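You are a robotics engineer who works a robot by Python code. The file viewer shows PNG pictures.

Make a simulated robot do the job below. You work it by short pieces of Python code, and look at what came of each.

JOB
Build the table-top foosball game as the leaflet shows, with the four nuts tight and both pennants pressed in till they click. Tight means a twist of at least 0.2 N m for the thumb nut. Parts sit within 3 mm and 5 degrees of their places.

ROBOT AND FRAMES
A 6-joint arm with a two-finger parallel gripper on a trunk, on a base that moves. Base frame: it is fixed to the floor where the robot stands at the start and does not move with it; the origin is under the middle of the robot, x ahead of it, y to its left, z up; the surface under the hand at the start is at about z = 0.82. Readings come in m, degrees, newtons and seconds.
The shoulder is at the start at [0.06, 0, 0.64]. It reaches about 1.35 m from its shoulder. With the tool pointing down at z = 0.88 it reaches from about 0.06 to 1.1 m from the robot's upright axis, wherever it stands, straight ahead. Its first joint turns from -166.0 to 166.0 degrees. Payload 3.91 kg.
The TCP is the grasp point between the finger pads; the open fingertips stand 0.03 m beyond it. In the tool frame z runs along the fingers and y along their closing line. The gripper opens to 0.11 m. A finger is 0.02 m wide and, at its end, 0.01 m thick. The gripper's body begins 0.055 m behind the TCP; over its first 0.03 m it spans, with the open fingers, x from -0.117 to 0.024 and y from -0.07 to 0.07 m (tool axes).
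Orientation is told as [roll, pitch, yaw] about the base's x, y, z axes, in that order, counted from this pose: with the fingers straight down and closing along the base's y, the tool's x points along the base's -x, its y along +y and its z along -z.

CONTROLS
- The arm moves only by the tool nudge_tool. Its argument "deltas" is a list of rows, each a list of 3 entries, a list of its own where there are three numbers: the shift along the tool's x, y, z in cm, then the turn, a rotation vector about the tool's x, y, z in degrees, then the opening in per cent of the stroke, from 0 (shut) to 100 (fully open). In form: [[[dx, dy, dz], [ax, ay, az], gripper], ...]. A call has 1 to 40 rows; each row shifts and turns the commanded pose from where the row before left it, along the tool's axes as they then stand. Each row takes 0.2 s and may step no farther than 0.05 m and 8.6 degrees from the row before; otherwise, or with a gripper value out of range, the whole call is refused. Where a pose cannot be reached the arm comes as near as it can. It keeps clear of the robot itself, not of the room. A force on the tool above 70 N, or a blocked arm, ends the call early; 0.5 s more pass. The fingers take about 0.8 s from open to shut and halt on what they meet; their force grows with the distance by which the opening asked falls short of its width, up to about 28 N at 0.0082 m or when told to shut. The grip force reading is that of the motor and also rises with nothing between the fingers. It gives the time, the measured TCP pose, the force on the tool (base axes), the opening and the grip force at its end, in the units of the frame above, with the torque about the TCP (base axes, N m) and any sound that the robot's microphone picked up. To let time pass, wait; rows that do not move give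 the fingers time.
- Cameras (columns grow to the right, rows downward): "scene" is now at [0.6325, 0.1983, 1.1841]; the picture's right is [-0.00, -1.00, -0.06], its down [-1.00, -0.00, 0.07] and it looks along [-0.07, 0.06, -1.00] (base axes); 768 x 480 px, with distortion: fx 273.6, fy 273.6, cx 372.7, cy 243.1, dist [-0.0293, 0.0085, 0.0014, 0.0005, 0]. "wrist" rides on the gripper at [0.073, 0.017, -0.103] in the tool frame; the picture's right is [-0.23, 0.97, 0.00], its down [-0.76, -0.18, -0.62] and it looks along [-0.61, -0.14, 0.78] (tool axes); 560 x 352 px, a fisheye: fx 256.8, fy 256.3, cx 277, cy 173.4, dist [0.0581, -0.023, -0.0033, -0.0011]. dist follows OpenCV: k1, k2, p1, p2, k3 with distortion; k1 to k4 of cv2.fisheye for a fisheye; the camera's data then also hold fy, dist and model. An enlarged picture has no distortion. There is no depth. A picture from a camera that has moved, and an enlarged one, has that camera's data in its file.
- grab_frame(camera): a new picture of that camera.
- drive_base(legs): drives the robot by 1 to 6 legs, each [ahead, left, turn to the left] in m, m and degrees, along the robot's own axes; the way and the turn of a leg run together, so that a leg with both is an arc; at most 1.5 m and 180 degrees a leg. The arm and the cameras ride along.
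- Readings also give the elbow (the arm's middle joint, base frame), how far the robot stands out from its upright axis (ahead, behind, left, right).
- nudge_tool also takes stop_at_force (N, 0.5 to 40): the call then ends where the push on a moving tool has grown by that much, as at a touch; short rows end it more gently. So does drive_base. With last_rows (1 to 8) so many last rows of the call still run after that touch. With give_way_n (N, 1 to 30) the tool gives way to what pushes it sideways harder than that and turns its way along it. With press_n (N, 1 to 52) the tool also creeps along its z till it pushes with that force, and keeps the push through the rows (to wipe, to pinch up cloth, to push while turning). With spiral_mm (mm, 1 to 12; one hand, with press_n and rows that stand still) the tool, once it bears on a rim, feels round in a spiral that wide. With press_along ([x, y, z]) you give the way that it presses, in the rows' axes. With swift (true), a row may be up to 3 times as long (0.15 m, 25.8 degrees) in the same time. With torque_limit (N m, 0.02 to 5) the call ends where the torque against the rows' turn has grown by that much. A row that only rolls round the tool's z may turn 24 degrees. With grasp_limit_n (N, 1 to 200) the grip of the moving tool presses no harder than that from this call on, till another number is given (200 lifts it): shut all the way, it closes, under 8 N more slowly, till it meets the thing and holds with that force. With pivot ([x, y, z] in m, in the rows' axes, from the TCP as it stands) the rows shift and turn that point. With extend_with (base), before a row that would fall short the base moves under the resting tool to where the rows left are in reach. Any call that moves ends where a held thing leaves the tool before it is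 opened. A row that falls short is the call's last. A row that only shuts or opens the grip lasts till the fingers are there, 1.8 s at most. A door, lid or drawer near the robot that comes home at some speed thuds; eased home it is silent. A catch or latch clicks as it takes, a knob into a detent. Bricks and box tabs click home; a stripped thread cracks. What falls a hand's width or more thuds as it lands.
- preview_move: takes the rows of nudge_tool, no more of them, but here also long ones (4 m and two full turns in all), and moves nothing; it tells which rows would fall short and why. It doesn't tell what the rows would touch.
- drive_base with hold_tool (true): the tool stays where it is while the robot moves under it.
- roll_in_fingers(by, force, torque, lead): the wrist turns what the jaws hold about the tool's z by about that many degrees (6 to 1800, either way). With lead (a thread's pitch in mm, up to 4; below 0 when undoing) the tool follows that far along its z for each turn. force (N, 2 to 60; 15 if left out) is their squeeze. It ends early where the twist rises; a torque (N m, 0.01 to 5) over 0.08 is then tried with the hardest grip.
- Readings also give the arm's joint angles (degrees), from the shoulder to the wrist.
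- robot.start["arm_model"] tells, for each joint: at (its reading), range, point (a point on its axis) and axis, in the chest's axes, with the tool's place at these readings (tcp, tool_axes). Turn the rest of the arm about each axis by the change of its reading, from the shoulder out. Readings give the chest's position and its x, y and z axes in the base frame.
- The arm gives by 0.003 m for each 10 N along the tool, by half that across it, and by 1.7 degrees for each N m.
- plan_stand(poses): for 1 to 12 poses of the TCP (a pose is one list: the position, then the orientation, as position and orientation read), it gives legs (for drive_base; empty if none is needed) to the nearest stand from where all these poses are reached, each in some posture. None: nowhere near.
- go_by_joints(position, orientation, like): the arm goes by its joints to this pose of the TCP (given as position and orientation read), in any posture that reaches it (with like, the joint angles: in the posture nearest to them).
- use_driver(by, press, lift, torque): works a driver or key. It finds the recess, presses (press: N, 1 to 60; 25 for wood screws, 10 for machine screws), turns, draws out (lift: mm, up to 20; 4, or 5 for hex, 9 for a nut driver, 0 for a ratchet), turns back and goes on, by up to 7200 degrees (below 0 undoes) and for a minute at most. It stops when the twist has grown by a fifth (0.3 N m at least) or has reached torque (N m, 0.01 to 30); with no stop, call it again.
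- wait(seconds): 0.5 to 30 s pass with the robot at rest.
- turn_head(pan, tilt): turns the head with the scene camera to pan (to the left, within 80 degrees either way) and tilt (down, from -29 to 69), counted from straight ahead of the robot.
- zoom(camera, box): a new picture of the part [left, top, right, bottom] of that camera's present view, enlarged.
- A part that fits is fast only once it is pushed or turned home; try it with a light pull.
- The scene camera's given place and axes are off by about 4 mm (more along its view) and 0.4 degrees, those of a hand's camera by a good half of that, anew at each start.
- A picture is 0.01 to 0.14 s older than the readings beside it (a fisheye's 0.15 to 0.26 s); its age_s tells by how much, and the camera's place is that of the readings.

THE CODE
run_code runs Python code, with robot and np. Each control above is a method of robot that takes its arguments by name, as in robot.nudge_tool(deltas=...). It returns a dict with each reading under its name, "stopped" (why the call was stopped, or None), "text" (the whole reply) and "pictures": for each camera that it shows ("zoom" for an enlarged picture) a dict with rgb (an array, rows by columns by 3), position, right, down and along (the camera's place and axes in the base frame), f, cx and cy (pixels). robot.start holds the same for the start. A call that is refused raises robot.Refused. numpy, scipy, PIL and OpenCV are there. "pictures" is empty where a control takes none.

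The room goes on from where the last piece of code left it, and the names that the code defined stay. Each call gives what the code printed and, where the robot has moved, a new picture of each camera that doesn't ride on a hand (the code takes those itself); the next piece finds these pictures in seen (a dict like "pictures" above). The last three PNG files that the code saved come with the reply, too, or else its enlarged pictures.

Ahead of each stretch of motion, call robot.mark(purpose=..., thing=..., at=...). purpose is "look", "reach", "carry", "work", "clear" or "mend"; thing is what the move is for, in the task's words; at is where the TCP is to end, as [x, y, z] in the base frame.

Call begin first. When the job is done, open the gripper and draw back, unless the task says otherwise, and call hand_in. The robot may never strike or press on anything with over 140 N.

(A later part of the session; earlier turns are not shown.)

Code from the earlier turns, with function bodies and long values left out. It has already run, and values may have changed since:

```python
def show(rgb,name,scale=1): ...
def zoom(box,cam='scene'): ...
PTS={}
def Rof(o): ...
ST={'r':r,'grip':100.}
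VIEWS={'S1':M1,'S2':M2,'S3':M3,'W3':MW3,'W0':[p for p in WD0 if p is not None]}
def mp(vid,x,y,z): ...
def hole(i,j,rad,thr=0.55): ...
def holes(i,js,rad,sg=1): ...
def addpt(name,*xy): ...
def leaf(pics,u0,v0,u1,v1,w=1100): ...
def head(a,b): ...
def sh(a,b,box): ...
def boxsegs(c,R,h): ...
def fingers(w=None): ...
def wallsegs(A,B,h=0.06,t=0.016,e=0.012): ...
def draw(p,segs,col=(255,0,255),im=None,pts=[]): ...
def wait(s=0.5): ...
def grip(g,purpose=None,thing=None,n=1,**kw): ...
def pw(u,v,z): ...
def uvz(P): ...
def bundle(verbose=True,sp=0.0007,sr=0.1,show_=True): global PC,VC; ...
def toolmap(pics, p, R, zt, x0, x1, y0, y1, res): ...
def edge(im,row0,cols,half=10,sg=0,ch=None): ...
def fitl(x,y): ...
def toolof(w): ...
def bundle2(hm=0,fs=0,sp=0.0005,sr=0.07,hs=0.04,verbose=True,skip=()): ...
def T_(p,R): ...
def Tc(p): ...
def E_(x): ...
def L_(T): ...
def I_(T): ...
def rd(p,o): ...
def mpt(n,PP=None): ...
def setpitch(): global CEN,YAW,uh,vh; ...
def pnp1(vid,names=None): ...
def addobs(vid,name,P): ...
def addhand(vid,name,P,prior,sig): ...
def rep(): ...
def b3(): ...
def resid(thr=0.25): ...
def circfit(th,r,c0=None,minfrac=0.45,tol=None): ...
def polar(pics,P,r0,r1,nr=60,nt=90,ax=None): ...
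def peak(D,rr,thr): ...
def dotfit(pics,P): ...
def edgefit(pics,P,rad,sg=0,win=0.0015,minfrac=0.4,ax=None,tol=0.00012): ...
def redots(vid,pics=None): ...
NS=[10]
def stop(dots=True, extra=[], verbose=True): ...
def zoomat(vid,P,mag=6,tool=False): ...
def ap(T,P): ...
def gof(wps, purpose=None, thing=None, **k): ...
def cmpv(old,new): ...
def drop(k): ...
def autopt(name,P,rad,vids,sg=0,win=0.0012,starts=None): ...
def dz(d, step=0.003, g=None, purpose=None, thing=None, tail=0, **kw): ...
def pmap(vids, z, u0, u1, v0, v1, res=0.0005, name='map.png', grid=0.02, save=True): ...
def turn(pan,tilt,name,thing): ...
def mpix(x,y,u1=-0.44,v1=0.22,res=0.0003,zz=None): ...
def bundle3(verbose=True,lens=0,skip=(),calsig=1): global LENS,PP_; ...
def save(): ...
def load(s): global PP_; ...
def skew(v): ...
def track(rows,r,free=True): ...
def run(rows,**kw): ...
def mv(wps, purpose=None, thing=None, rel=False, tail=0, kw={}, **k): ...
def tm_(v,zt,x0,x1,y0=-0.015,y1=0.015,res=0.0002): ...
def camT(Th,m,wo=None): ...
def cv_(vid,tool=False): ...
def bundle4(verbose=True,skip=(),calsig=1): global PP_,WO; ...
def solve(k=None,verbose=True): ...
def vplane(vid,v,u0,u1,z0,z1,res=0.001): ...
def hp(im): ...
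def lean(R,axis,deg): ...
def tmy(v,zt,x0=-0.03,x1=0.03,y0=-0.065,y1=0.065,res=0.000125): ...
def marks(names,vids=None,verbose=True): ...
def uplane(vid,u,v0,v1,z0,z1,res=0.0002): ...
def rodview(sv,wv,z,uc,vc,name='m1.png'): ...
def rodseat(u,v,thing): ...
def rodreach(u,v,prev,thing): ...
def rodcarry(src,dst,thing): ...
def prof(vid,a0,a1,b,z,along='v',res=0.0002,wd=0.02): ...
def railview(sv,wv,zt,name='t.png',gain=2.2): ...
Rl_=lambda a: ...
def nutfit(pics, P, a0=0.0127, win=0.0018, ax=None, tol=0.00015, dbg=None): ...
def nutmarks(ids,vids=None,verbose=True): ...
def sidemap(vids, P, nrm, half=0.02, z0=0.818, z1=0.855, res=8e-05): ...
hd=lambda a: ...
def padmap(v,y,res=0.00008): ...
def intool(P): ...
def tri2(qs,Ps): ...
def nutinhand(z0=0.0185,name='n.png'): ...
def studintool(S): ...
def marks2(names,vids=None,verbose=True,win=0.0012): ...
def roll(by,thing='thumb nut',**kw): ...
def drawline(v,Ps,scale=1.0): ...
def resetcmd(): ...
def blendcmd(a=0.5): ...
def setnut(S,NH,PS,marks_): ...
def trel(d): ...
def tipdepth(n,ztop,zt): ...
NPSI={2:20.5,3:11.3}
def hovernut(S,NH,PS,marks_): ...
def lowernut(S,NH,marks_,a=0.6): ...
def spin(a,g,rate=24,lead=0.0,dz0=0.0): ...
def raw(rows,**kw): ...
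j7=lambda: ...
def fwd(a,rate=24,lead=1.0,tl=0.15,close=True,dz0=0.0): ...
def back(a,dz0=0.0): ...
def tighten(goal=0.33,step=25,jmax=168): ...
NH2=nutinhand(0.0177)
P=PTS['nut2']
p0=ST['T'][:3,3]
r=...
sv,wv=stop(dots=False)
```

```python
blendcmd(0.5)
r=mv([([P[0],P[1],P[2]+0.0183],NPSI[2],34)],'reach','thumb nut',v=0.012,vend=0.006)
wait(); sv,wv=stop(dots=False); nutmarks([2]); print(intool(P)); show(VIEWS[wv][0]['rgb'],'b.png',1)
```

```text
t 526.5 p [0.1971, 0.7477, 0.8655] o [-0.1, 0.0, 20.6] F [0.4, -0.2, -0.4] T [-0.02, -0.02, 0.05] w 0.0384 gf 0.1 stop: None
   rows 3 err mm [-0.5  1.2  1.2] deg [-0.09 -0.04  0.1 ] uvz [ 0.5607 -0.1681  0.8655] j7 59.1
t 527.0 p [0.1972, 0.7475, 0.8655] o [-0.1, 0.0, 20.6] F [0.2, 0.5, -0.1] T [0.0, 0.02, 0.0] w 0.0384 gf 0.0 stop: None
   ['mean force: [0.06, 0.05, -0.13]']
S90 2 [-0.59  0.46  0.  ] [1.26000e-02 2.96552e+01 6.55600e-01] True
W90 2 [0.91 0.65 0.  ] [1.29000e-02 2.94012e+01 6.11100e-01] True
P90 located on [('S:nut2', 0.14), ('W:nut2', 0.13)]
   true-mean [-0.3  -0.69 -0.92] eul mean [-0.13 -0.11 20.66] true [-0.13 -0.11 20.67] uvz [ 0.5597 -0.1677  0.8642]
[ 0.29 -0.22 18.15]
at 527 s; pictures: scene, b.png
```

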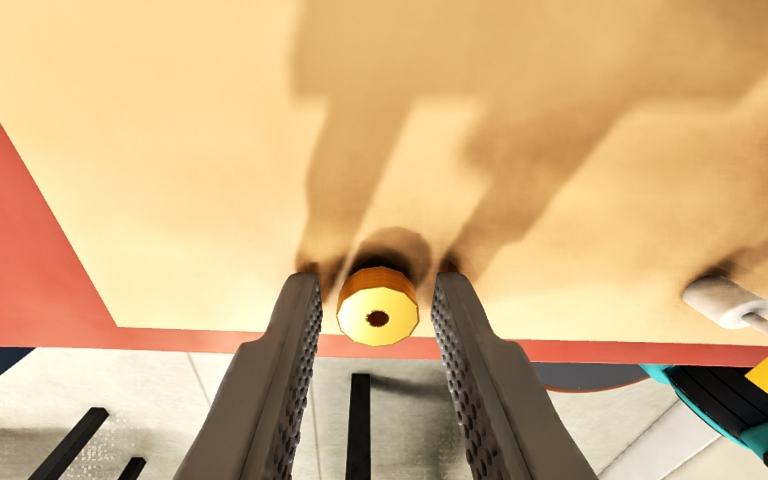

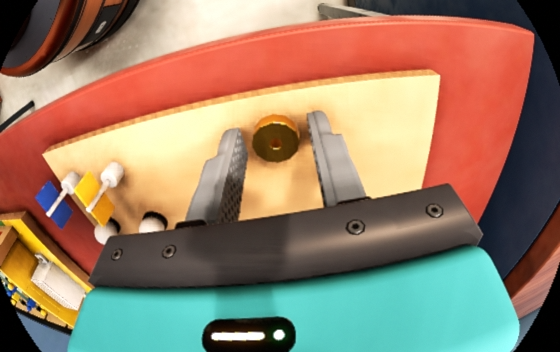

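```python
r=grip(0,'reach','thumb nut')
S=PTS['sYF']; PS=NPSI[2]
if 0.022<r['grip_width']<0.028:
    r=mv([([P[0],P[1],0.905],PS,0),(pw(0.50,-0.16,0.980),PS,0),(pw(0.19,-0.09,0.990),PS,0),(pw(0.175,0.06,0.990),PS,0),([S[0],S[1],0.980],PS,0)],'carry','thumb nut',blend=0.03)
    wait(); sv,wv=stop(verbose=False); marks2(['sYF','yH','pYF']); NH=nutinhand(0.0183); print(intool(S)); studintool(S)
    show(VIEWS[wv][0]['rgb'],'b.png',2)
```

```text
t 527.6 p [0.1972, 0.7479, 0.8653] o [-0.1, 0.1, 20.6] F [1.0, -0.3, 0.0] T [0.02, -0.02, -0.03] w 0.0243 gf 28.3 stop: None
   ['mean force: [0.13, -0.43, 0.07]']
t 531.6 p [0.5732, 0.4704, 0.9802] o [-0.1, 0.0, 20.6] F [-0.1, -0.1, -0.7] T [-0.02, -0.01, 0.04] w 0.0243 gf 28.0 stop: None
   rows 17 err mm [-3.   1.   0.2] deg [-0.09 -0.04  0.1 ] uvz [0.1819 0.1055 0.9802] j7 22.1
t 532.1 p [0.5734, 0.4708, 0.9798] o [-0.1, 0.1, 20.6] F [0.0, -0.4, -0.9] T [-0.03, 0.0, -0.02] w 0.0243 gf 27.7 stop: None
   ['mean force: [-0.29, -0.15, -0.17]']
P91 located on [('S:B3c', 0.39), ('S:Y3c', 0.36), ('W:B3a', 0.16), ('W:Y3a', 0.19), ('W:Y3c', 0.09), ('W:B2a', 0.15), ('W:B2b', 0.07), ('S:sYF', 0.17), ('S:yH', 0.23), ('W:pYF', 0.13)]
   true-mean [ 0.35  0.14 -0.37] eul mean [-0.16  0.   20.64] true [-0.17  0.03 20.65] uvz [0.183  0.1067 0.979 ]
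   S91 [ 0.97 -0.16 18.3 ] 12.67 -9.7 0.57
   W91 [ 0.14 -0.6  18.3 ] 12.83 -9.9 0.44
   nut in hand [ 0.46 -0.33 17.77] [0.19, 0.19]
[-1.21 -2.87 58.73]
   S91 [-1.02 -2.86 58.73] [0.002  0.9889]
   W91 [-2.11 -2.63 58.73] [0.002  0.4444]
   stud in tool [-1.64 -2.66 57.73] [0.15, 0.15]
at 532 s; pictures: scene, n.png, b.png
```

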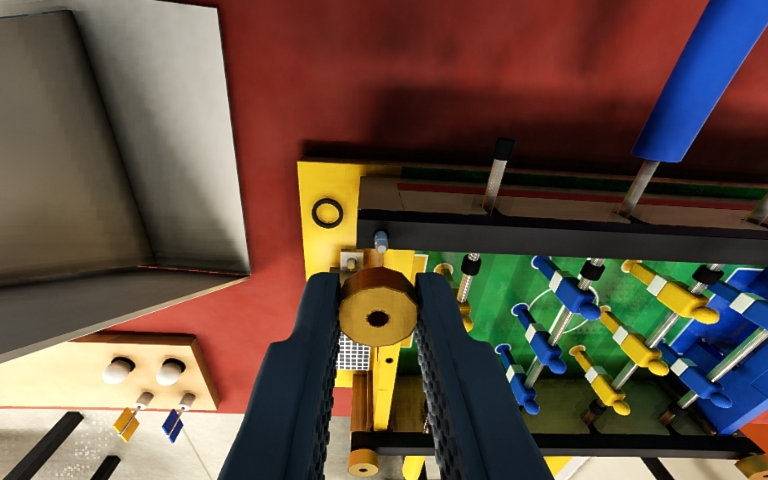

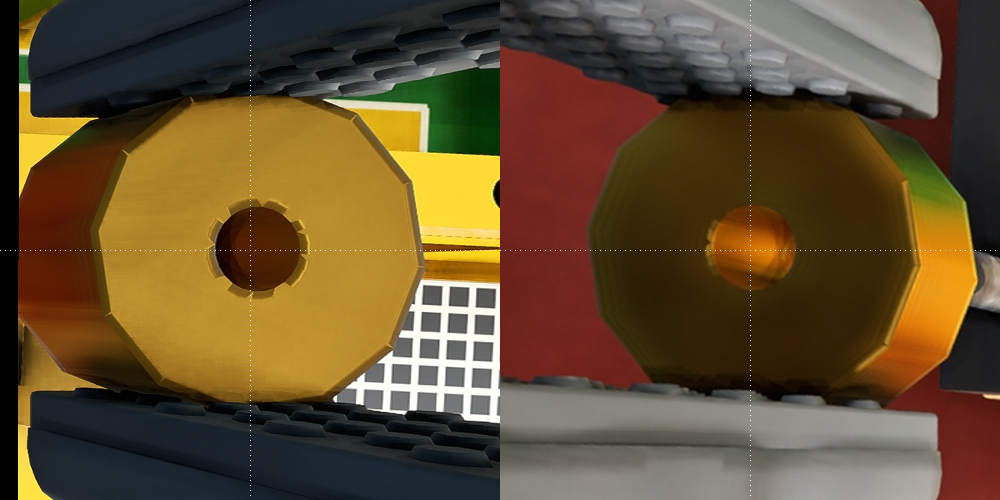

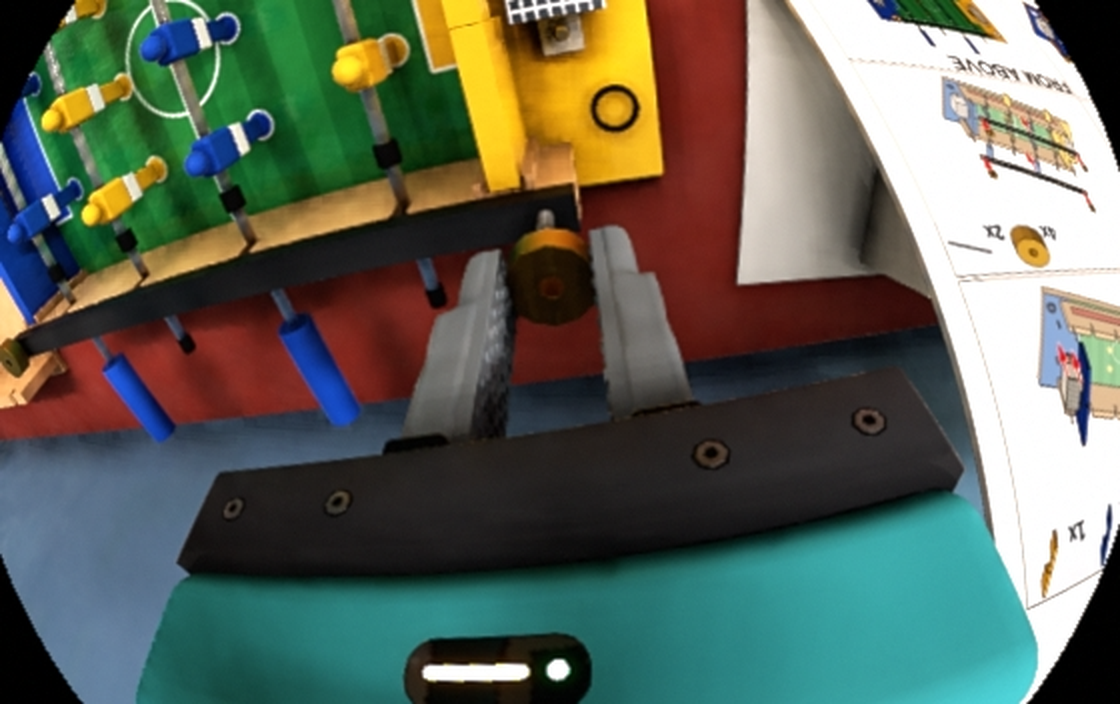

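```python
NH[1]=-0.00022
hovernut(S,NH,PS,['yH','pYF','sYN'][:2])
z=zoom([310,210,438,300]); show(z['rgb'],'a.png')
```

```text
[0.1805 0.1072 0.9802] [0.183  0.1067 0.979 ] [-0.03234329 -0.02400286 20.49647522]
t 533.3 p [0.5762, 0.4684, 0.9576] o [-0.1, 0.1, 20.6] F [0.1, -0.2, -0.1] T [0.05, 0.02, -0.01] w 0.0243 gf 28.4 stop: None
   rows 4 err mm [-0.4 -1.4  2.3] deg [-0.13  0.06  0.1 ] uvz [0.1791 0.1077 0.9576] j7 21.7
t 533.8 p [0.5763, 0.4683, 0.9575] o [-0.1, 0.1, 20.6] F [-0.1, -0.5, -0.7] T [-0.03, 0.01, 0.0] w 0.0243 gf 28.0 stop: None
   ['mean force: [-0.15, -0.05, -0.41]']
P92 located on [('S:Y3c', 0.52), ('W:B3a', 0.14), ('W:Y3a', 0.15), ('W:B2a', 0.08), ('W:B2b', 0.04), ('S:yH', 0.03), ('W:pYF', 0.1)]
   true-mean [0.45 0.26 0.13] eul mean [-0.17  0.03 20.66] true [-1.400e-01  2.000e-02  2.066e+01] uvz [0.1793 0.1087 0.9581]
stud [ 0.65  0.8  37.76] nut [ 0.46 -0.22 17.77]
at 534 s; pictures: scene, a.png
```

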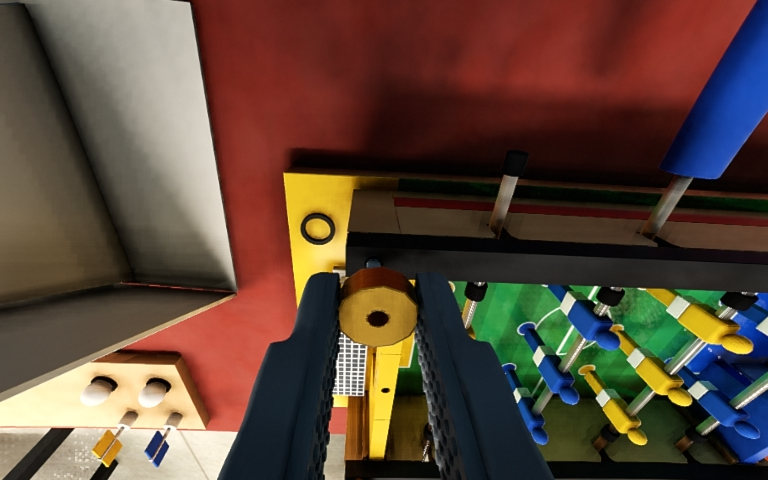

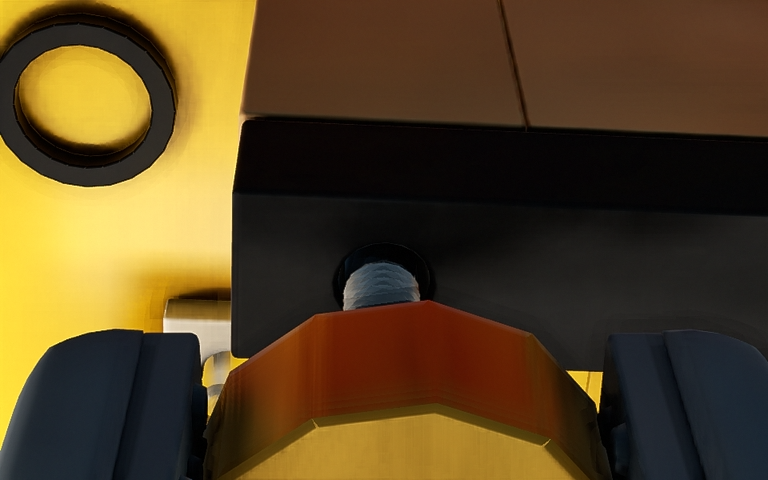

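```python
NH2=lowernut(S,NH,['yH','pYF'],a=0.7)
```

```text
t 536.3 p [0.5779, 0.4694, 0.9432] o [0.0, 0.1, 20.6] F [-2.2, 2.8, -0.4] T [0.04, 0.02, 0.01] w 0.0243 gf 28.5 stop: stopped in row 10: the force on the tool changed by as much as was asked; the commanded pose now lies on the row's line, as far along as the tool got
   ["stopped in row 10: the force on the tool changed by as much as was asked; the commanded pose now lies on the row's line, as far along as the tool got"]
t 536.8 p [0.5779, 0.4694, 0.9432] o [0.0, 0.1, 20.6] F [-1.8, 0.9, -0.5] T [0.03, 0.03, 0.01] w 0.0243 gf 28.4 stop: None
   ['mean force: [-1.94, 2.48, -1.11]']
P93 located on [('S:Y3c', 0.46), ('W:B3a', 0.11), ('W:Y3a', 0.12), ('W:Y3c', 0.06), ('W:B2a', 0.17), ('S:yH', 0.02), ('W:pYF', 0.08)]
   true-mean [-0.74  0.32  0.68] eul mean [-0.05  0.04 20.64] true [-6.000e-02  2.000e-02  2.074e+01] uvz [0.1802 0.1083 0.9446]
[ 0.31 -0.19 24.28]
   S93 [ 0.5  -0.15 17.77] 12.55 -8.8 0.6
   W93 [ 0.54 -0.51 17.77] 12.87 -6.5 0.42
   nut in hand [ 0.54 -0.33 17.78] [0.18, 0.18]
at 537 s; pictures: scene, n.png
```

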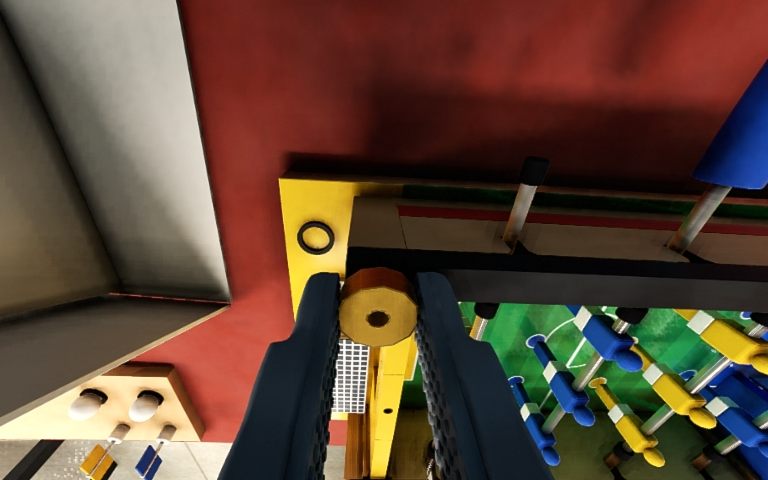

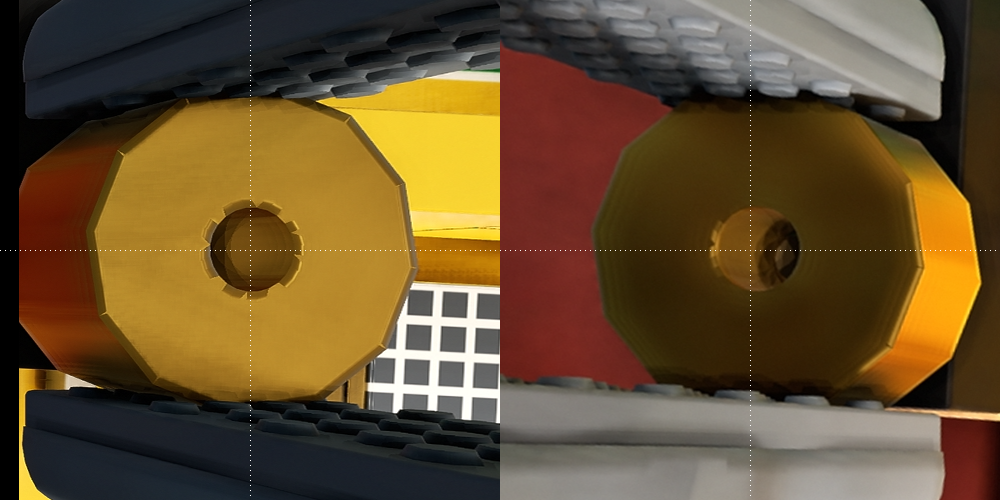

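```python
robot.mark(purpose='work',thing='thumb nut',at=[round(float(S[0]),4),round(float(S[1]),4),0.9405])
rows=spin(75,0,16,1.0,0.0003); e=trel([-0.0003,0.0004,0]); rows[0][0]=[rows[0][0][0]+e[0],rows[0][0][1]+e[1],rows[0][0][2]]
r=raw(rows,torque_limit=0.15)
for i in range(4):
    if r['stopped']: break
    back(90); r=fwd(90)
wait(); sv,wv=stop(verbose=False); marks2(['yH','pYF']); print(intool(S)); NH2=nutinhand(0.0180); print('nut top',uvz(ap(ST['T'],NH2)))
show(VIEWS[wv][0]['rgb'],'b.png',2)
```

```text
t 538.6 p [0.5776, 0.4688, 0.9455] o [0.0, 0.0, -54.5] F [-0.4, -1.8, -0.4] T [-0.07, 0.09, 0.04] w 0.0243 j7 96.7 
t 540.7 p [0.5767, 0.4684, 0.9425] o [-0.4, 0.2, 35.6] F [-0.7, 0.6, 0.5] T [0.0, 0.01, -0.01] w 0.0354 j7 6.7 
t 542.7 p [0.5773, 0.4683, 0.9431] o [-0.2, -0.2, -54.6] F [1.2, -4.4, 1.4] T [-0.18, 0.18, 0.05] w 0.0242 j7 96.8 
t 545.2 p [0.5761, 0.4695, 0.9437] o [-0.4, 0.0, 35.4] F [0.4, 0.1, -1.0] T [0.01, 0.0, 0.0] w 0.0353 j7 7.1 
t 547.3 p [0.577, 0.4682, 0.9435] o [-0.3, -0.1, -54.7] F [-3.0, -5.0, -0.4] T [-0.13, 0.16, 0.03] w 0.024 j7 96.9 
t 550.2 p [0.5758, 0.4694, 0.942] o [-0.4, 0.2, 35.5] F [-0.7, -0.1, 0.5] T [-0.01, -0.02, -0.03] w 0.035 j7 6.9 
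t 552.3 p [0.5764, 0.4675, 0.9437] o [-0.1, -0.2, -54.3] F [-4.4, -5.4, -0.3] T [-0.17, 0.14, 0.02] w 0.0241 j7 96.7 
t 555.2 p [0.5773, 0.4699, 0.9439] o [-0.4, 0.1, 35.8] F [-0.3, -0.4, 0.6] T [0.01, -0.02, -0.03] w 0.0354 j7 6.7 
t 557.2 p [0.5779, 0.4674, 0.9432] o [-0.2, -0.2, -54.7] F [-2.6, -8.3, 0.6] T [0.01, -0.02, 0.02] w 0.0241 j7 97.0 
t 557.7 p [0.5779, 0.4674, 0.9432] o [-0.2, -0.3, -54.8] F [-3.2, -8.9, 0.6] T [-0.03, 0.0, 0.08] w 0.0241 gf 28.1 stop: None
   ['mean force: [-2.27, -9.15, 1.19]']
P94 located on [('W:B3c', 0.1), ('S:yH', 0.45), ('S:pYF', 0.79), ('W:yH', 0.32), ('W:pYF', 0.41)]
   true-mean [-0.64  0.62  0.11] eul mean [ -0.22  -0.28 -54.77] true [ -0.17  -0.28 -54.72] uvz [0.179  0.1087 0.9438]
[ 1.23 -0.27 23.47]
   S94 [ 0.9   0.33 18.  ] 12.45 -7.9 0.48
   W94 [ 1.52 -0.18 18.  ] 12.92 -6.6 0.57
   nut in hand [ 1.3   0.04 18.37] [0.28, 0.28]
nut top [0.1802 0.1083 0.9254]
at 558 s; pictures: scene, n.png, b.png
```

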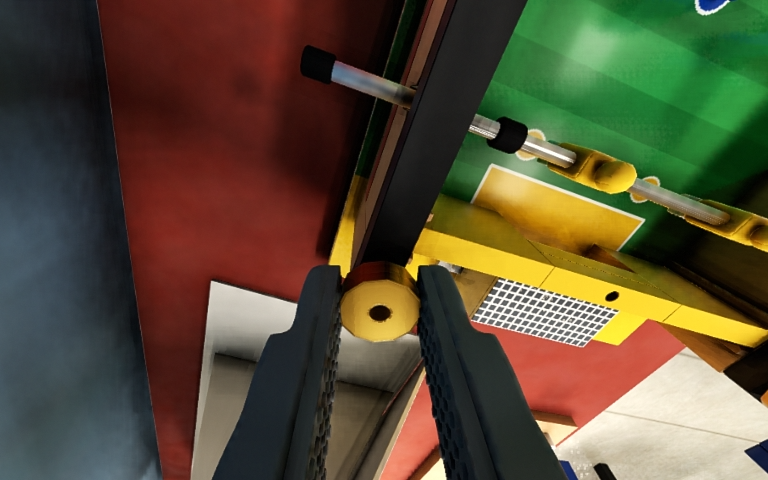

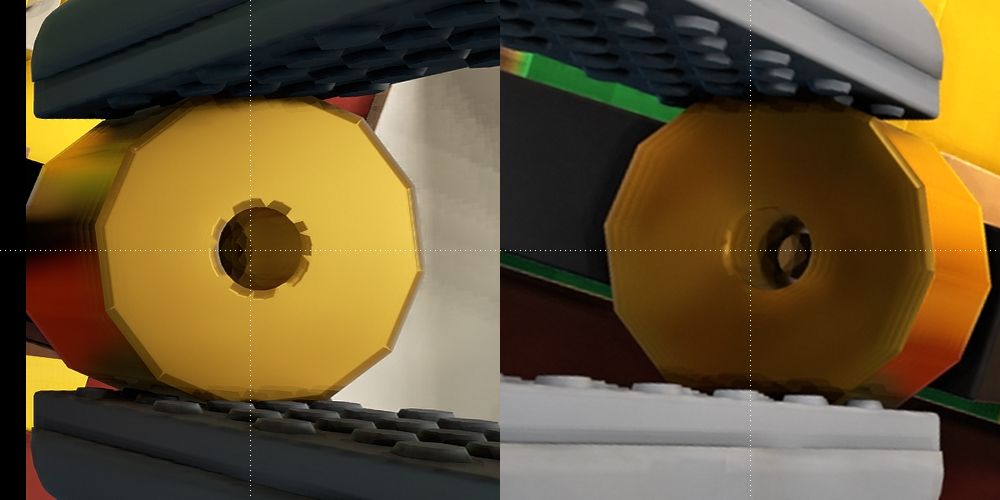

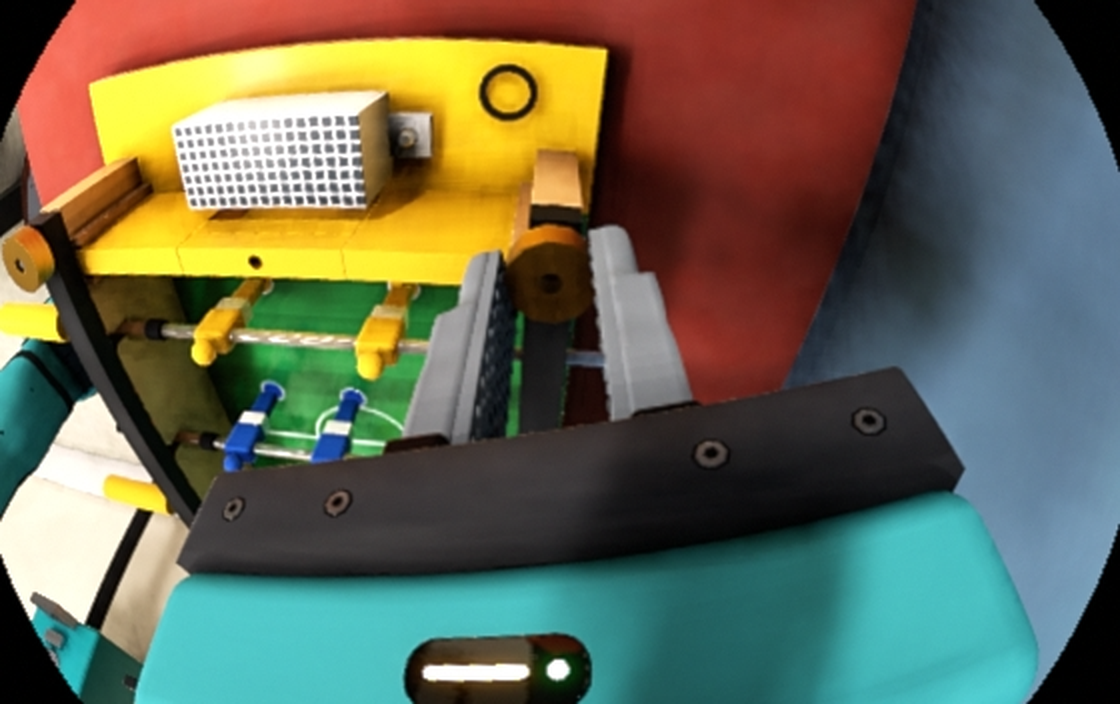

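```python
def back(a,dz0=0.0,dxy=(0,0)):
    rows=spin(-a,32,dz0=dz0); e=Rof(ST['r']['orientation']).T@np.array([dxy[0],dxy[1],0])*100
    rows[0][0]=[float(e[0]),float(e[1]),rows[0][0][2]]
    return raw([[[0,0,0],[0,0,0],32.0]]+rows)
def ecc(a=90):
    psi=ST['r']['orientation'][2]; xs=-hd(psi+a)[:2]; xe=-hd(psi)[:2]; d=np.array(ST['r']['force'][:2])*0.00015
    return d+(d@xs)*xe
dxy=np.array([-0.001,-0.0004])
for i in range(9):
    back(90,0.0003 if i==0 else 0,dxy); r=fwd(90); dxy=0.35*ecc()
    if r['stopped']: break
wait(); sv,wv=stop(verbose=False); marks2(['yH','pYF']); print(intool(S)); NH2=nutinhand(0.0180); print('nut top',uvz(ap(ST['T'],NH2)))
tipdepth(NS[0],NH2[2],NH2[2]+0.0023)
```

```text
t 561.0 p [0.5779, 0.4686, 0.943] o [-0.3, -0.1, 35.4] F [-0.4, 0.1, 1.1] T [-0.01, 0.04, 0.01] w 0.0353 j7 7.0 
t 563.1 p [0.5756, 0.4694, 0.9407] o [-0.1, 0.0, -54.7] F [2.4, 3.3, 1.7] T [0.01, -0.01, 0.07] w 0.0242 j7 97.0 
t 565.1 p [0.5771, 0.4684, 0.9412] o [-0.2, 0.2, 35.4] F [0.5, -0.4, -1.0] T [0.0, 0.01, -0.02] w 0.0349 j7 7.0 
t 567.2 p [0.577, 0.4682, 0.9411] o [-0.2, -0.1, -54.4] F [-0.6, -0.8, 0.8] T [-0.11, 0.12, 0.07] w 0.0243 j7 96.7 
t 569.4 p [0.5754, 0.4676, 0.9406] o [0.1, 0.2, 35.3] F [-0.5, 0.0, 0.2] T [0.01, 0.03, 0.05] w 0.0356 j7 6.8 
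t 571.4 p [0.5775, 0.4695, 0.9407] o [0.2, 0.0, -54.4] F [-2.7, 2.4, -0.2] T [0.04, -0.02, -0.03] w 0.024 j7 96.7 
t 574.3 p [0.5757, 0.4699, 0.9398] o [0.1, 0.1, 35.5] F [-0.7, 0.4, -0.2] T [0.01, 0.01, 0.01] w 0.0351 j7 6.9 
t 576.4 p [0.5769, 0.4696, 0.9404] o [0.2, 0.1, -54.4] F [-0.7, -2.0, 0.0] T [0.0, -0.03, 0.02] w 0.0242 j7 96.6 
t 578.4 p [0.5765, 0.4695, 0.9408] o [-0.4, -0.1, 35.7] F [-0.2, -0.1, 0.5] T [0.02, 0.0, -0.02] w 0.0352 j7 6.9 
t 580.5 p [0.5766, 0.4687, 0.9406] o [-0.1, -0.3, -54.5] F [3.9, -1.0, -0.5] T [-0.02, -0.01, 0.02] w 0.0241 j7 96.9 
t 582.5 p [0.5763, 0.4688, 0.9406] o [-0.2, -0.1, 35.5] F [-1.1, -0.1, 0.0] T [0.02, -0.01, -0.03] w 0.035 j7 6.8 
t 584.6 p [0.5764, 0.469, 0.9404] o [-0.2, -0.1, -54.1] F [-0.9, -1.2, 2.4] T [0.03, -0.04, 0.02] w 0.0242 j7 96.6 
t 586.8 p [0.5765, 0.4689, 0.9404] o [-0.4, 0.2, 35.2] F [0.3, 0.0, 0.6] T [0.0, 0.05, 0.0] w 0.0355 j7 7.1 
t 588.8 p [0.5763, 0.4692, 0.9405] o [-0.2, -0.2, -54.5] F [-0.7, -2.2, -0.1] T [0.01, -0.05, 0.02] w 0.0244 j7 96.8 
t 590.9 p [0.5762, 0.4691, 0.9406] o [-0.3, 0.1, 35.6] F [-0.2, 0.0, 0.4] T [-0.03, 0.01, 0.0] w 0.0352 j7 6.9 
t 592.9 p [0.5764, 0.4691, 0.9403] o [-0.1, -0.3, -54.6] F [-1.4, -1.7, 0.3] T [0.06, -0.05, 0.02] w 0.0241 j7 96.9 
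t 595.0 p [0.5753, 0.4684, 0.9404] o [-0.3, 0.1, 35.4] F [-0.3, -0.6, -0.6] T [-0.02, 0.02, -0.01] w 0.0353 j7 7.1 
t 597.0 p [0.5769, 0.4692, 0.94] o [0.0, -0.1, -54.5] F [2.0, 2.5, 0.6] T [0.03, 0.02, 0.03] w 0.0244 j7 96.9 
t 597.5 p [0.5769, 0.4692, 0.94] o [0.0, -0.1, -54.6] F [2.5, 2.5, 2.4] T [-0.02, -0.04, 0.03] w 0.0244 gf 27.6 stop: None
   ['mean force: [2.78, 2.15, 1.24]']
P95 located on [('W:B3c', 0.05), ('S:yH', 0.25), ('W:yH', 0.06), ('W:pYF', 0.51)]
   true-mean [-0.53  0.64  0.12] eul mean [-1.000e-02 -1.600e-01 -5.456e+01] true [ 5.000e-02 -1.100e-01 -5.443e+01] uvz [0.1807 0.1078 0.94  ]
[-0.67 -0.03 19.65]
   S95 [ 0.86 -0.12 18.  ] 12.54 -8.2 0.56
   W95 [-1.23 -0.38 18.  ] 13.12 -7.2 0.56
   nut in hand [-0.42 -0.12 16.67] [0.06, 0.06]
nut top [0.1802 0.1078 0.9233]
   S95 (array([-0.41, -0.11, 18.97]), np.float64(1.92), np.float64(0.82)) [-4.000e-01 -1.000e-02  1.667e+01]
   W95 (array([-0.39, -0.15, 18.97]), np.float64(1.98), np.float64(0.87)) [-0.42 -0.24 16.67]
95 tip [-0.4  -0.13 18.98] [0.02, 0.02] top [-0.4  -0.12 16.65] depth 2.33
at 598 s; pictures: scene, n.png
```

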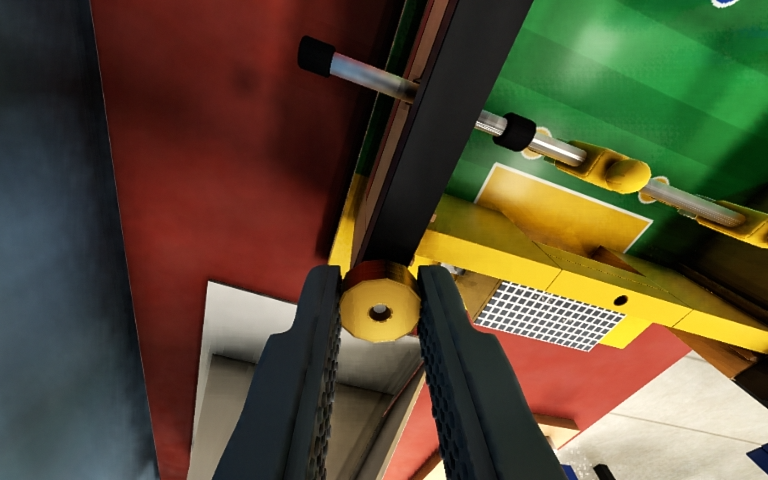

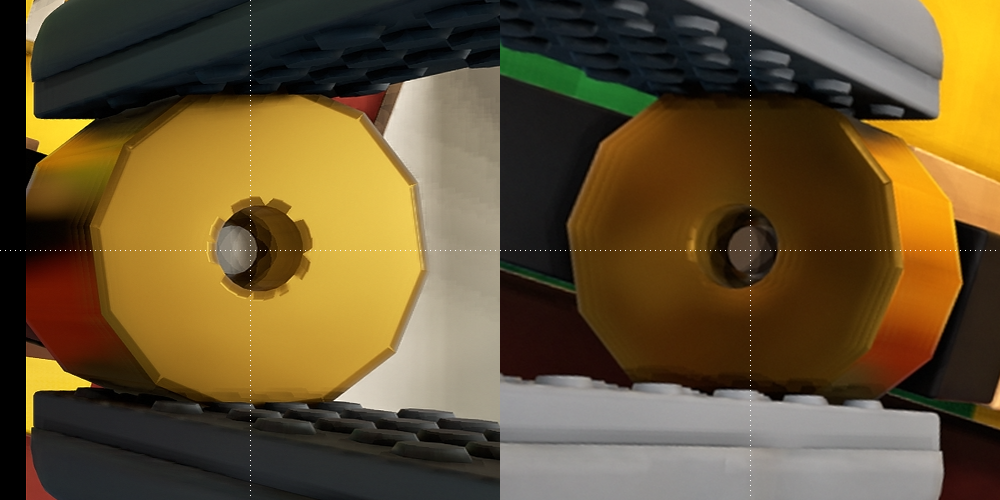

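```python
back(90,-0.0009,0.35*ecc()); r=fwd(90)
for i in range(3):
    if r['stopped']: break
    back(90,0,0.35*ecc()); r=fwd(90,rate=9,tl=0.14)
if r['stopped']:
    if j7()>65: back(j7()-20); raw([[[0,0,0],[0,0,0],0.0]])
    r=tighten(goal=0.35,step=14,jmax=100)
print(r['text'][-120:])
sv,wv=stop(verbose=False,dots=False); NH2=nutinhand(0.0177); tipdepth(NS[0],NH2[2],NH2[2]+0.0017)
```

```text
t 599.6 p [0.5761, 0.4678, 0.9404] o [-0.2, 0.0, 35.6] F [-0.5, 0.6, -0.1] T [0.01, 0.03, -0.03] w 0.0351 j7 6.8 
t 601.6 p [0.576, 0.468, 0.9401] o [-0.1, -0.1, -54.5] F [-1.5, -0.3, -0.6] T [0.03, -0.01, 0.03] w 0.0241 j7 96.7 
t 603.7 p [0.576, 0.4701, 0.9398] o [-0.3, 0.0, 35.3] F [0.2, 0.1, -0.9] T [0.03, 0.0, -0.02] w 0.0351 j7 7.1 
t 606.9 p [0.5765, 0.4677, 0.9403] o [-0.1, -0.2, -54.2] F [0.8, -4.2, 0.0] T [0.01, -0.04, 0.05] w 0.0245 j7 96.6 
t 609.8 p [0.5762, 0.4678, 0.9405] o [-0.3, 0.0, 35.6] F [0.0, 0.2, 0.7] T [-0.01, -0.02, 0.0] w 0.0353 j7 6.9 
t 611.7 p [0.576, 0.4682, 0.9405] o [-0.3, 0.0, 11.2] F [-0.3, 0.1, 0.7] T [0.04, -0.04, -0.13] w 0.0241 j7 31.2 stopped in row 5: the torque grew by the amount asked; the commanded pose is now the measured one
t 613.0 p [0.5751, 0.4683, 0.9391] o [-0.3, 0.1, -1.6] F [-0.4, -0.3, -0.8] T [-0.08, -0.04, 0.3] w 0.0241 j7 44.0 
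t 614.1 p [0.5749, 0.4684, 0.939] o [-0.3, -0.3, -13.1] F [0.8, -0.3, 1.6] T [-0.01, -0.01, 0.47] w 0.0243 j7 55.7 
.0012, 0.6402]
chest axes: [[1.0, 0.0, -0.0031], [0.0, 1.0, -0.0019], [0.0031, 0.0019, 1.0]]
head pan, tilt: [0.0, 30.1]
   S96 [-0.19 -0.11 17.7 ] 13.05 -9.6 0.46
   W96 [-0.67 -0.24 17.7 ] 12.79 -9.9 0.56
   nut in hand [-0.49 -0.14 17.39] [0.05, 0.05]
   S96 (array([-0.49, -0.1 , 19.09]), np.float64(1.97), np.float64(0.99)) [-0.5  -0.1  17.39]
   W96 (array([-0.31, -0.16, 19.09]), np.float64(1.93), np.float64(0.79)) [-0.49 -0.19 17.39]
96 tip [-0.38 -0.14 19.21] [0.04, 0.04] top [-0.49 -0.14 17.39] depth 1.81
at 614 s; pictures: scene, n.png
```

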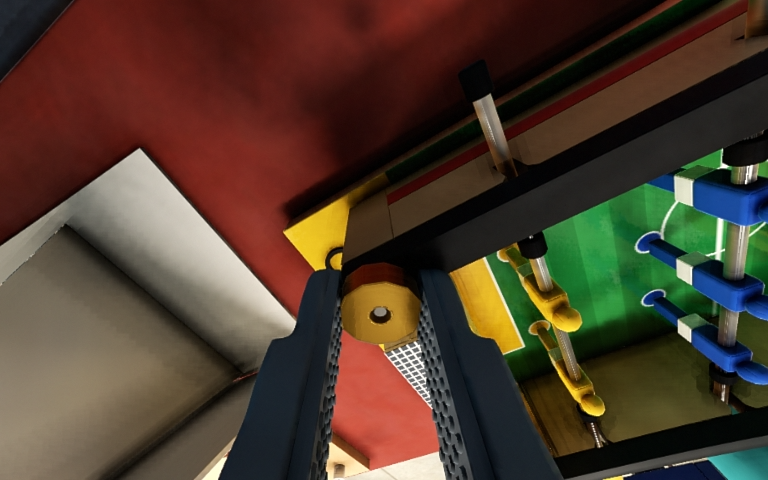

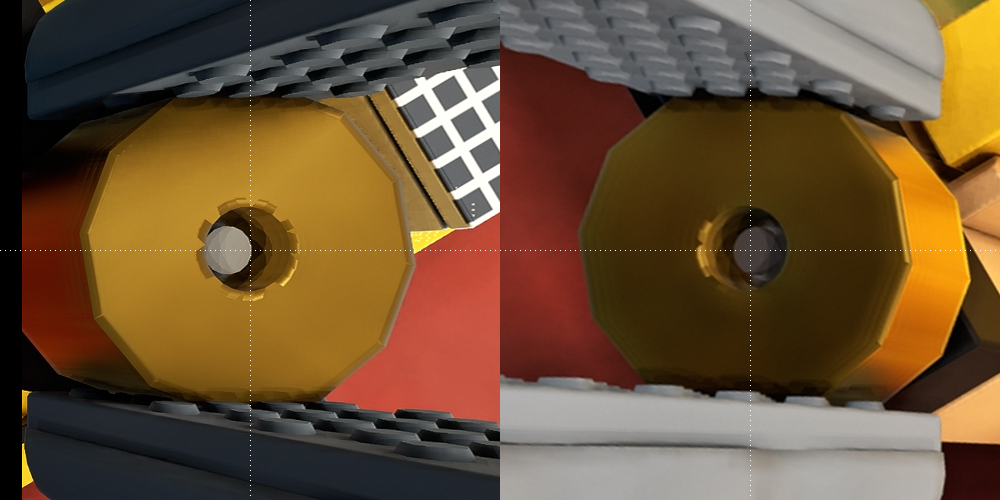

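```python
r=grip(35,'clear','thumb nut')
sv,wv=stop(verbose=False,dots=False); resetcmd(); p0=ST['T'][:3,3]; S=PTS['sBF']
r=mv([([p0[0],p0[1],0.975],-13,35),([S[0],S[1],0.975],-7,35),([S[0],S[1],0.958],-7,35)],'reach','thumb nut',blend=0.012)
wait(); sv,wv=stop(verbose=False); marks2(['bH']); print(intool(S)); NH2=nutinhand(intool(S)[2]/1e3-0.002)
```

```text
t 615.1 p [0.576, 0.4692, 0.9398] o [-0.3, -0.3, -14.2] F [-0.5, -0.3, 0.5] T [0.02, 0.0, -0.01] w 0.0384 gf 0.0 stop: None
   ['mean force: [0.6, -0.85, 0.89]']
t 618.2 p [0.6859, 0.1248, 0.9588] o [0.3, 0.3, -7.2] F [-0.2, -0.6, 0.4] T [0.0, 0.01, 0.0] w 0.0384 gf 0.0 stop: None
   rows 12 err mm [-0.1 -1.8  0.8] deg [ 0.33  0.26 -0.2 ] uvz [-0.1816  0.1073  0.9588] j7 18.2
t 618.7 p [0.6858, 0.1244, 0.9585] o [0.3, 0.3, -7.2] F [0.4, 0.2, -0.7] T [-0.02, 0.01, -0.02] w 0.0384 gf 0.0 stop: None
   ['mean force: [0.03, 0.24, -0.09]']
P98 located on [('S:B2a', 0.02), ('S:B2b', 0.11), ('S:bH', 0.07)]
   true-mean [0.41 0.3  0.42] eul mean [ 0.29  0.3  -7.08] true [ 0.26  0.26 -7.06] uvz [-0.182   0.1084  0.9586]
[ 1.    1.46 38.34]
   S98 [ 0.94  1.19 36.34] 12.34 -9.0 0.63
   W98 [ 0.48  0.8  36.34] 13.07 -8.9 0.87
   nut in hand [ 0.67  1.02 35.96] [0.18, 0.18]
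at 619 s; pictures: scene, n.png
```

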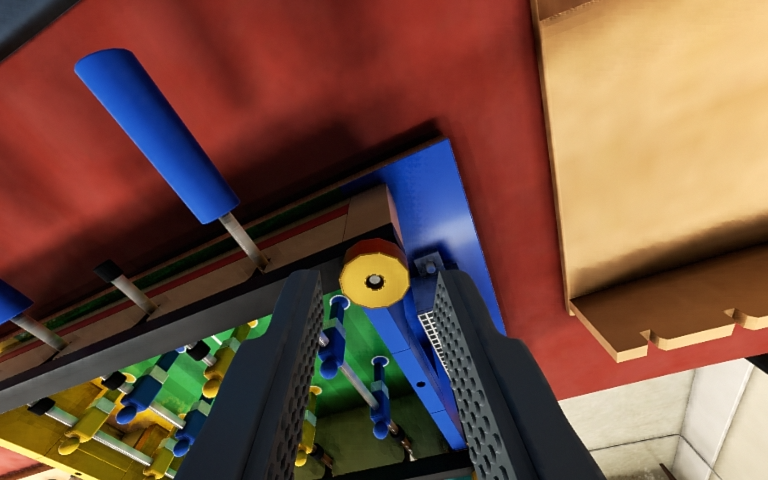

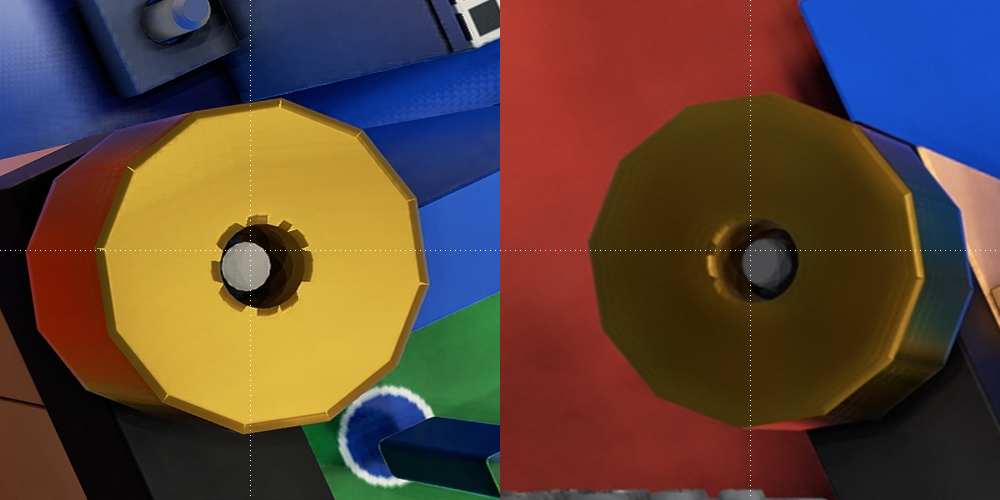

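```python
def snug(NH2,S):
    robot.mark(purpose='reach',thing='thumb nut',at=[round(float(S[0]),4),round(float(S[1]),4),0.9402])
    d=(NH2-[0,0,0.0178])*100; f=np.array([0.4,0.4,0.2])
    raw([[(d*x).tolist(),[0,0,0],33.0] for x in f]+[[[0,0,0],[0,0,0],33.0]])
    robot.mark(purpose='work',thing='thumb nut',at=ST['r']['position'])
    raw([[[0,0,0],[0,0,0],0.0]])
    for i in range(5):
        r=raw([[[0,0,0],[0,0,(9 if i==0 else 6)/3],0.0]]*3,torque_limit=0.62)
        if r['stopped'] or r['torque'][2]>=0.36: break
    print([l for l in r['text'].split('\n') if 'sound' in l.lower() or 'crack' in l.lower()])
    stop(verbose=False,dots=False); return nutinhand(0.0177)
NH2=snug(NH2,S)
```

```text
t 619.7 p [0.6857, 0.1253, 0.9419] o [0.2, 0.3, -7.2] F [0.7, 0.2, 0.8] T [0.01, 0.0, 0.0] w 0.0364 j7 18.3 
t 620.2 p [0.6856, 0.1251, 0.942] o [0.3, 0.4, -7.1] F [-0.7, -2.6, 0.9] T [0.07, 0.02, 0.0] w 0.0258 j7 18.4 
t 621.3 p [0.6852, 0.1253, 0.9418] o [0.0, 0.1, -16.2] F [-0.2, -1.9, 2.8] T [-0.07, -0.02, -0.06] w 0.0247 j7 27.6 
t 622.4 p [0.6862, 0.1254, 0.9391] o [-0.1, 0.1, -21.3] F [0.3, -2.0, 3.6] T [-0.02, -0.02, 0.33] w 0.0245 j7 32.9 
t 623.5 p [0.6859, 0.1255, 0.9391] o [0.0, 0.1, -27.0] F [1.5, 0.1, 1.5] T [0.04, -0.02, 0.52] w 0.0246 j7 38.4 
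[]
   S99 [-0.88 -0.07 17.7 ] 12.57 5.4 0.59
   W99 [-0.24 -0.04 17.7 ] 12.95 5.5 0.52
   nut in hand [-0.49 -0.09 18.1 ] [0.0, 0.0]
at 623 s; pictures: scene, n.png
```

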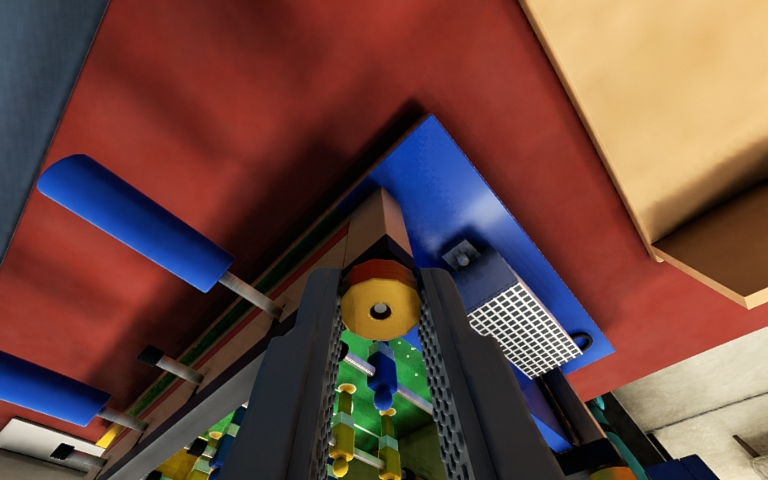

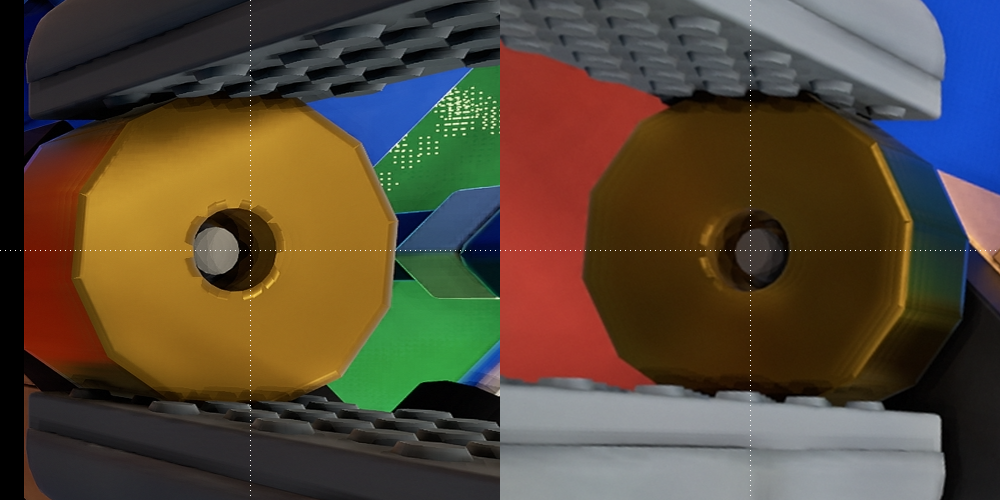

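```python
r=grip(35,'clear','thumb nut')
sv,wv=stop(verbose=False,dots=False); resetcmd(); p0=ST['T'][:3,3]; S=PTS['sBN']
r=mv([([p0[0],p0[1],0.975],-27,35),([S[0],S[1],0.975],-18,35),([S[0],S[1],0.958],-18,35)],'reach','thumb nut',blend=0.012)
wait(); sv,wv=stop(verbose=False); marks2(['bH']); print(intool(S)); NH2=nutinhand(intool(S)[2]/1e3-0.002)
```

```text
t 624.0 p [0.6853, 0.1243, 0.9396] o [-0.1, 0.1, -28.0] F [1.2, 0.2, -0.4] T [0.02, 0.0, -0.03] w 0.0383 gf 0.1 stop: None
   ['mean force: [0.82, 0.1, 0.21]']
t 626.9 p [0.4781, 0.0637, 0.9579] o [0.0, -0.1, -18.2] F [-0.5, -0.5, 0.8] T [-0.03, -0.02, -0.01] w 0.0383 gf 0.0 stop: None
   rows 8 err mm [-2.2  3.1 -0.1] deg [-0.03 -0.1  -0.2 ] uvz [-0.1764 -0.1092  0.9579] j7 26.7
t 627.4 p [0.4781, 0.0638, 0.9577] o [0.0, -0.1, -18.2] F [-0.2, -0.5, 0.0] T [-0.03, 0.0, 0.0] w 0.0383 gf 0.3 stop: None
   ['mean force: [0.15, -0.25, 0.09]']
P101 located on [('S:Y3b', 0.09), ('S:Y3c', 0.09), ('S:B2a', 0.15), ('W:B3a', 0.13), ('W:B3c', 0.14), ('W:Y3a', 0.08), ('W:Y3c', 0.15), ('S:bH', 0.13), ('W:bH', 0.09)]
   true-mean [ 0.43 -0.33  0.33] eul mean [  0.02  -0.08 -18.13] true [ -0.04  -0.03 -18.03] uvz [-0.1773 -0.1085  0.9584]
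[-1.99 -1.86 38.08]
   S101 [-2.18 -1.64 36.08] 12.3 5.9 0.73
   W101 [-1.52 -0.87 36.08] 12.78 -13.6 0.28
   nut in hand [-1.82 -1.31 36.64] [0.36, 0.36]
at 627 s; pictures: scene, n.png
```

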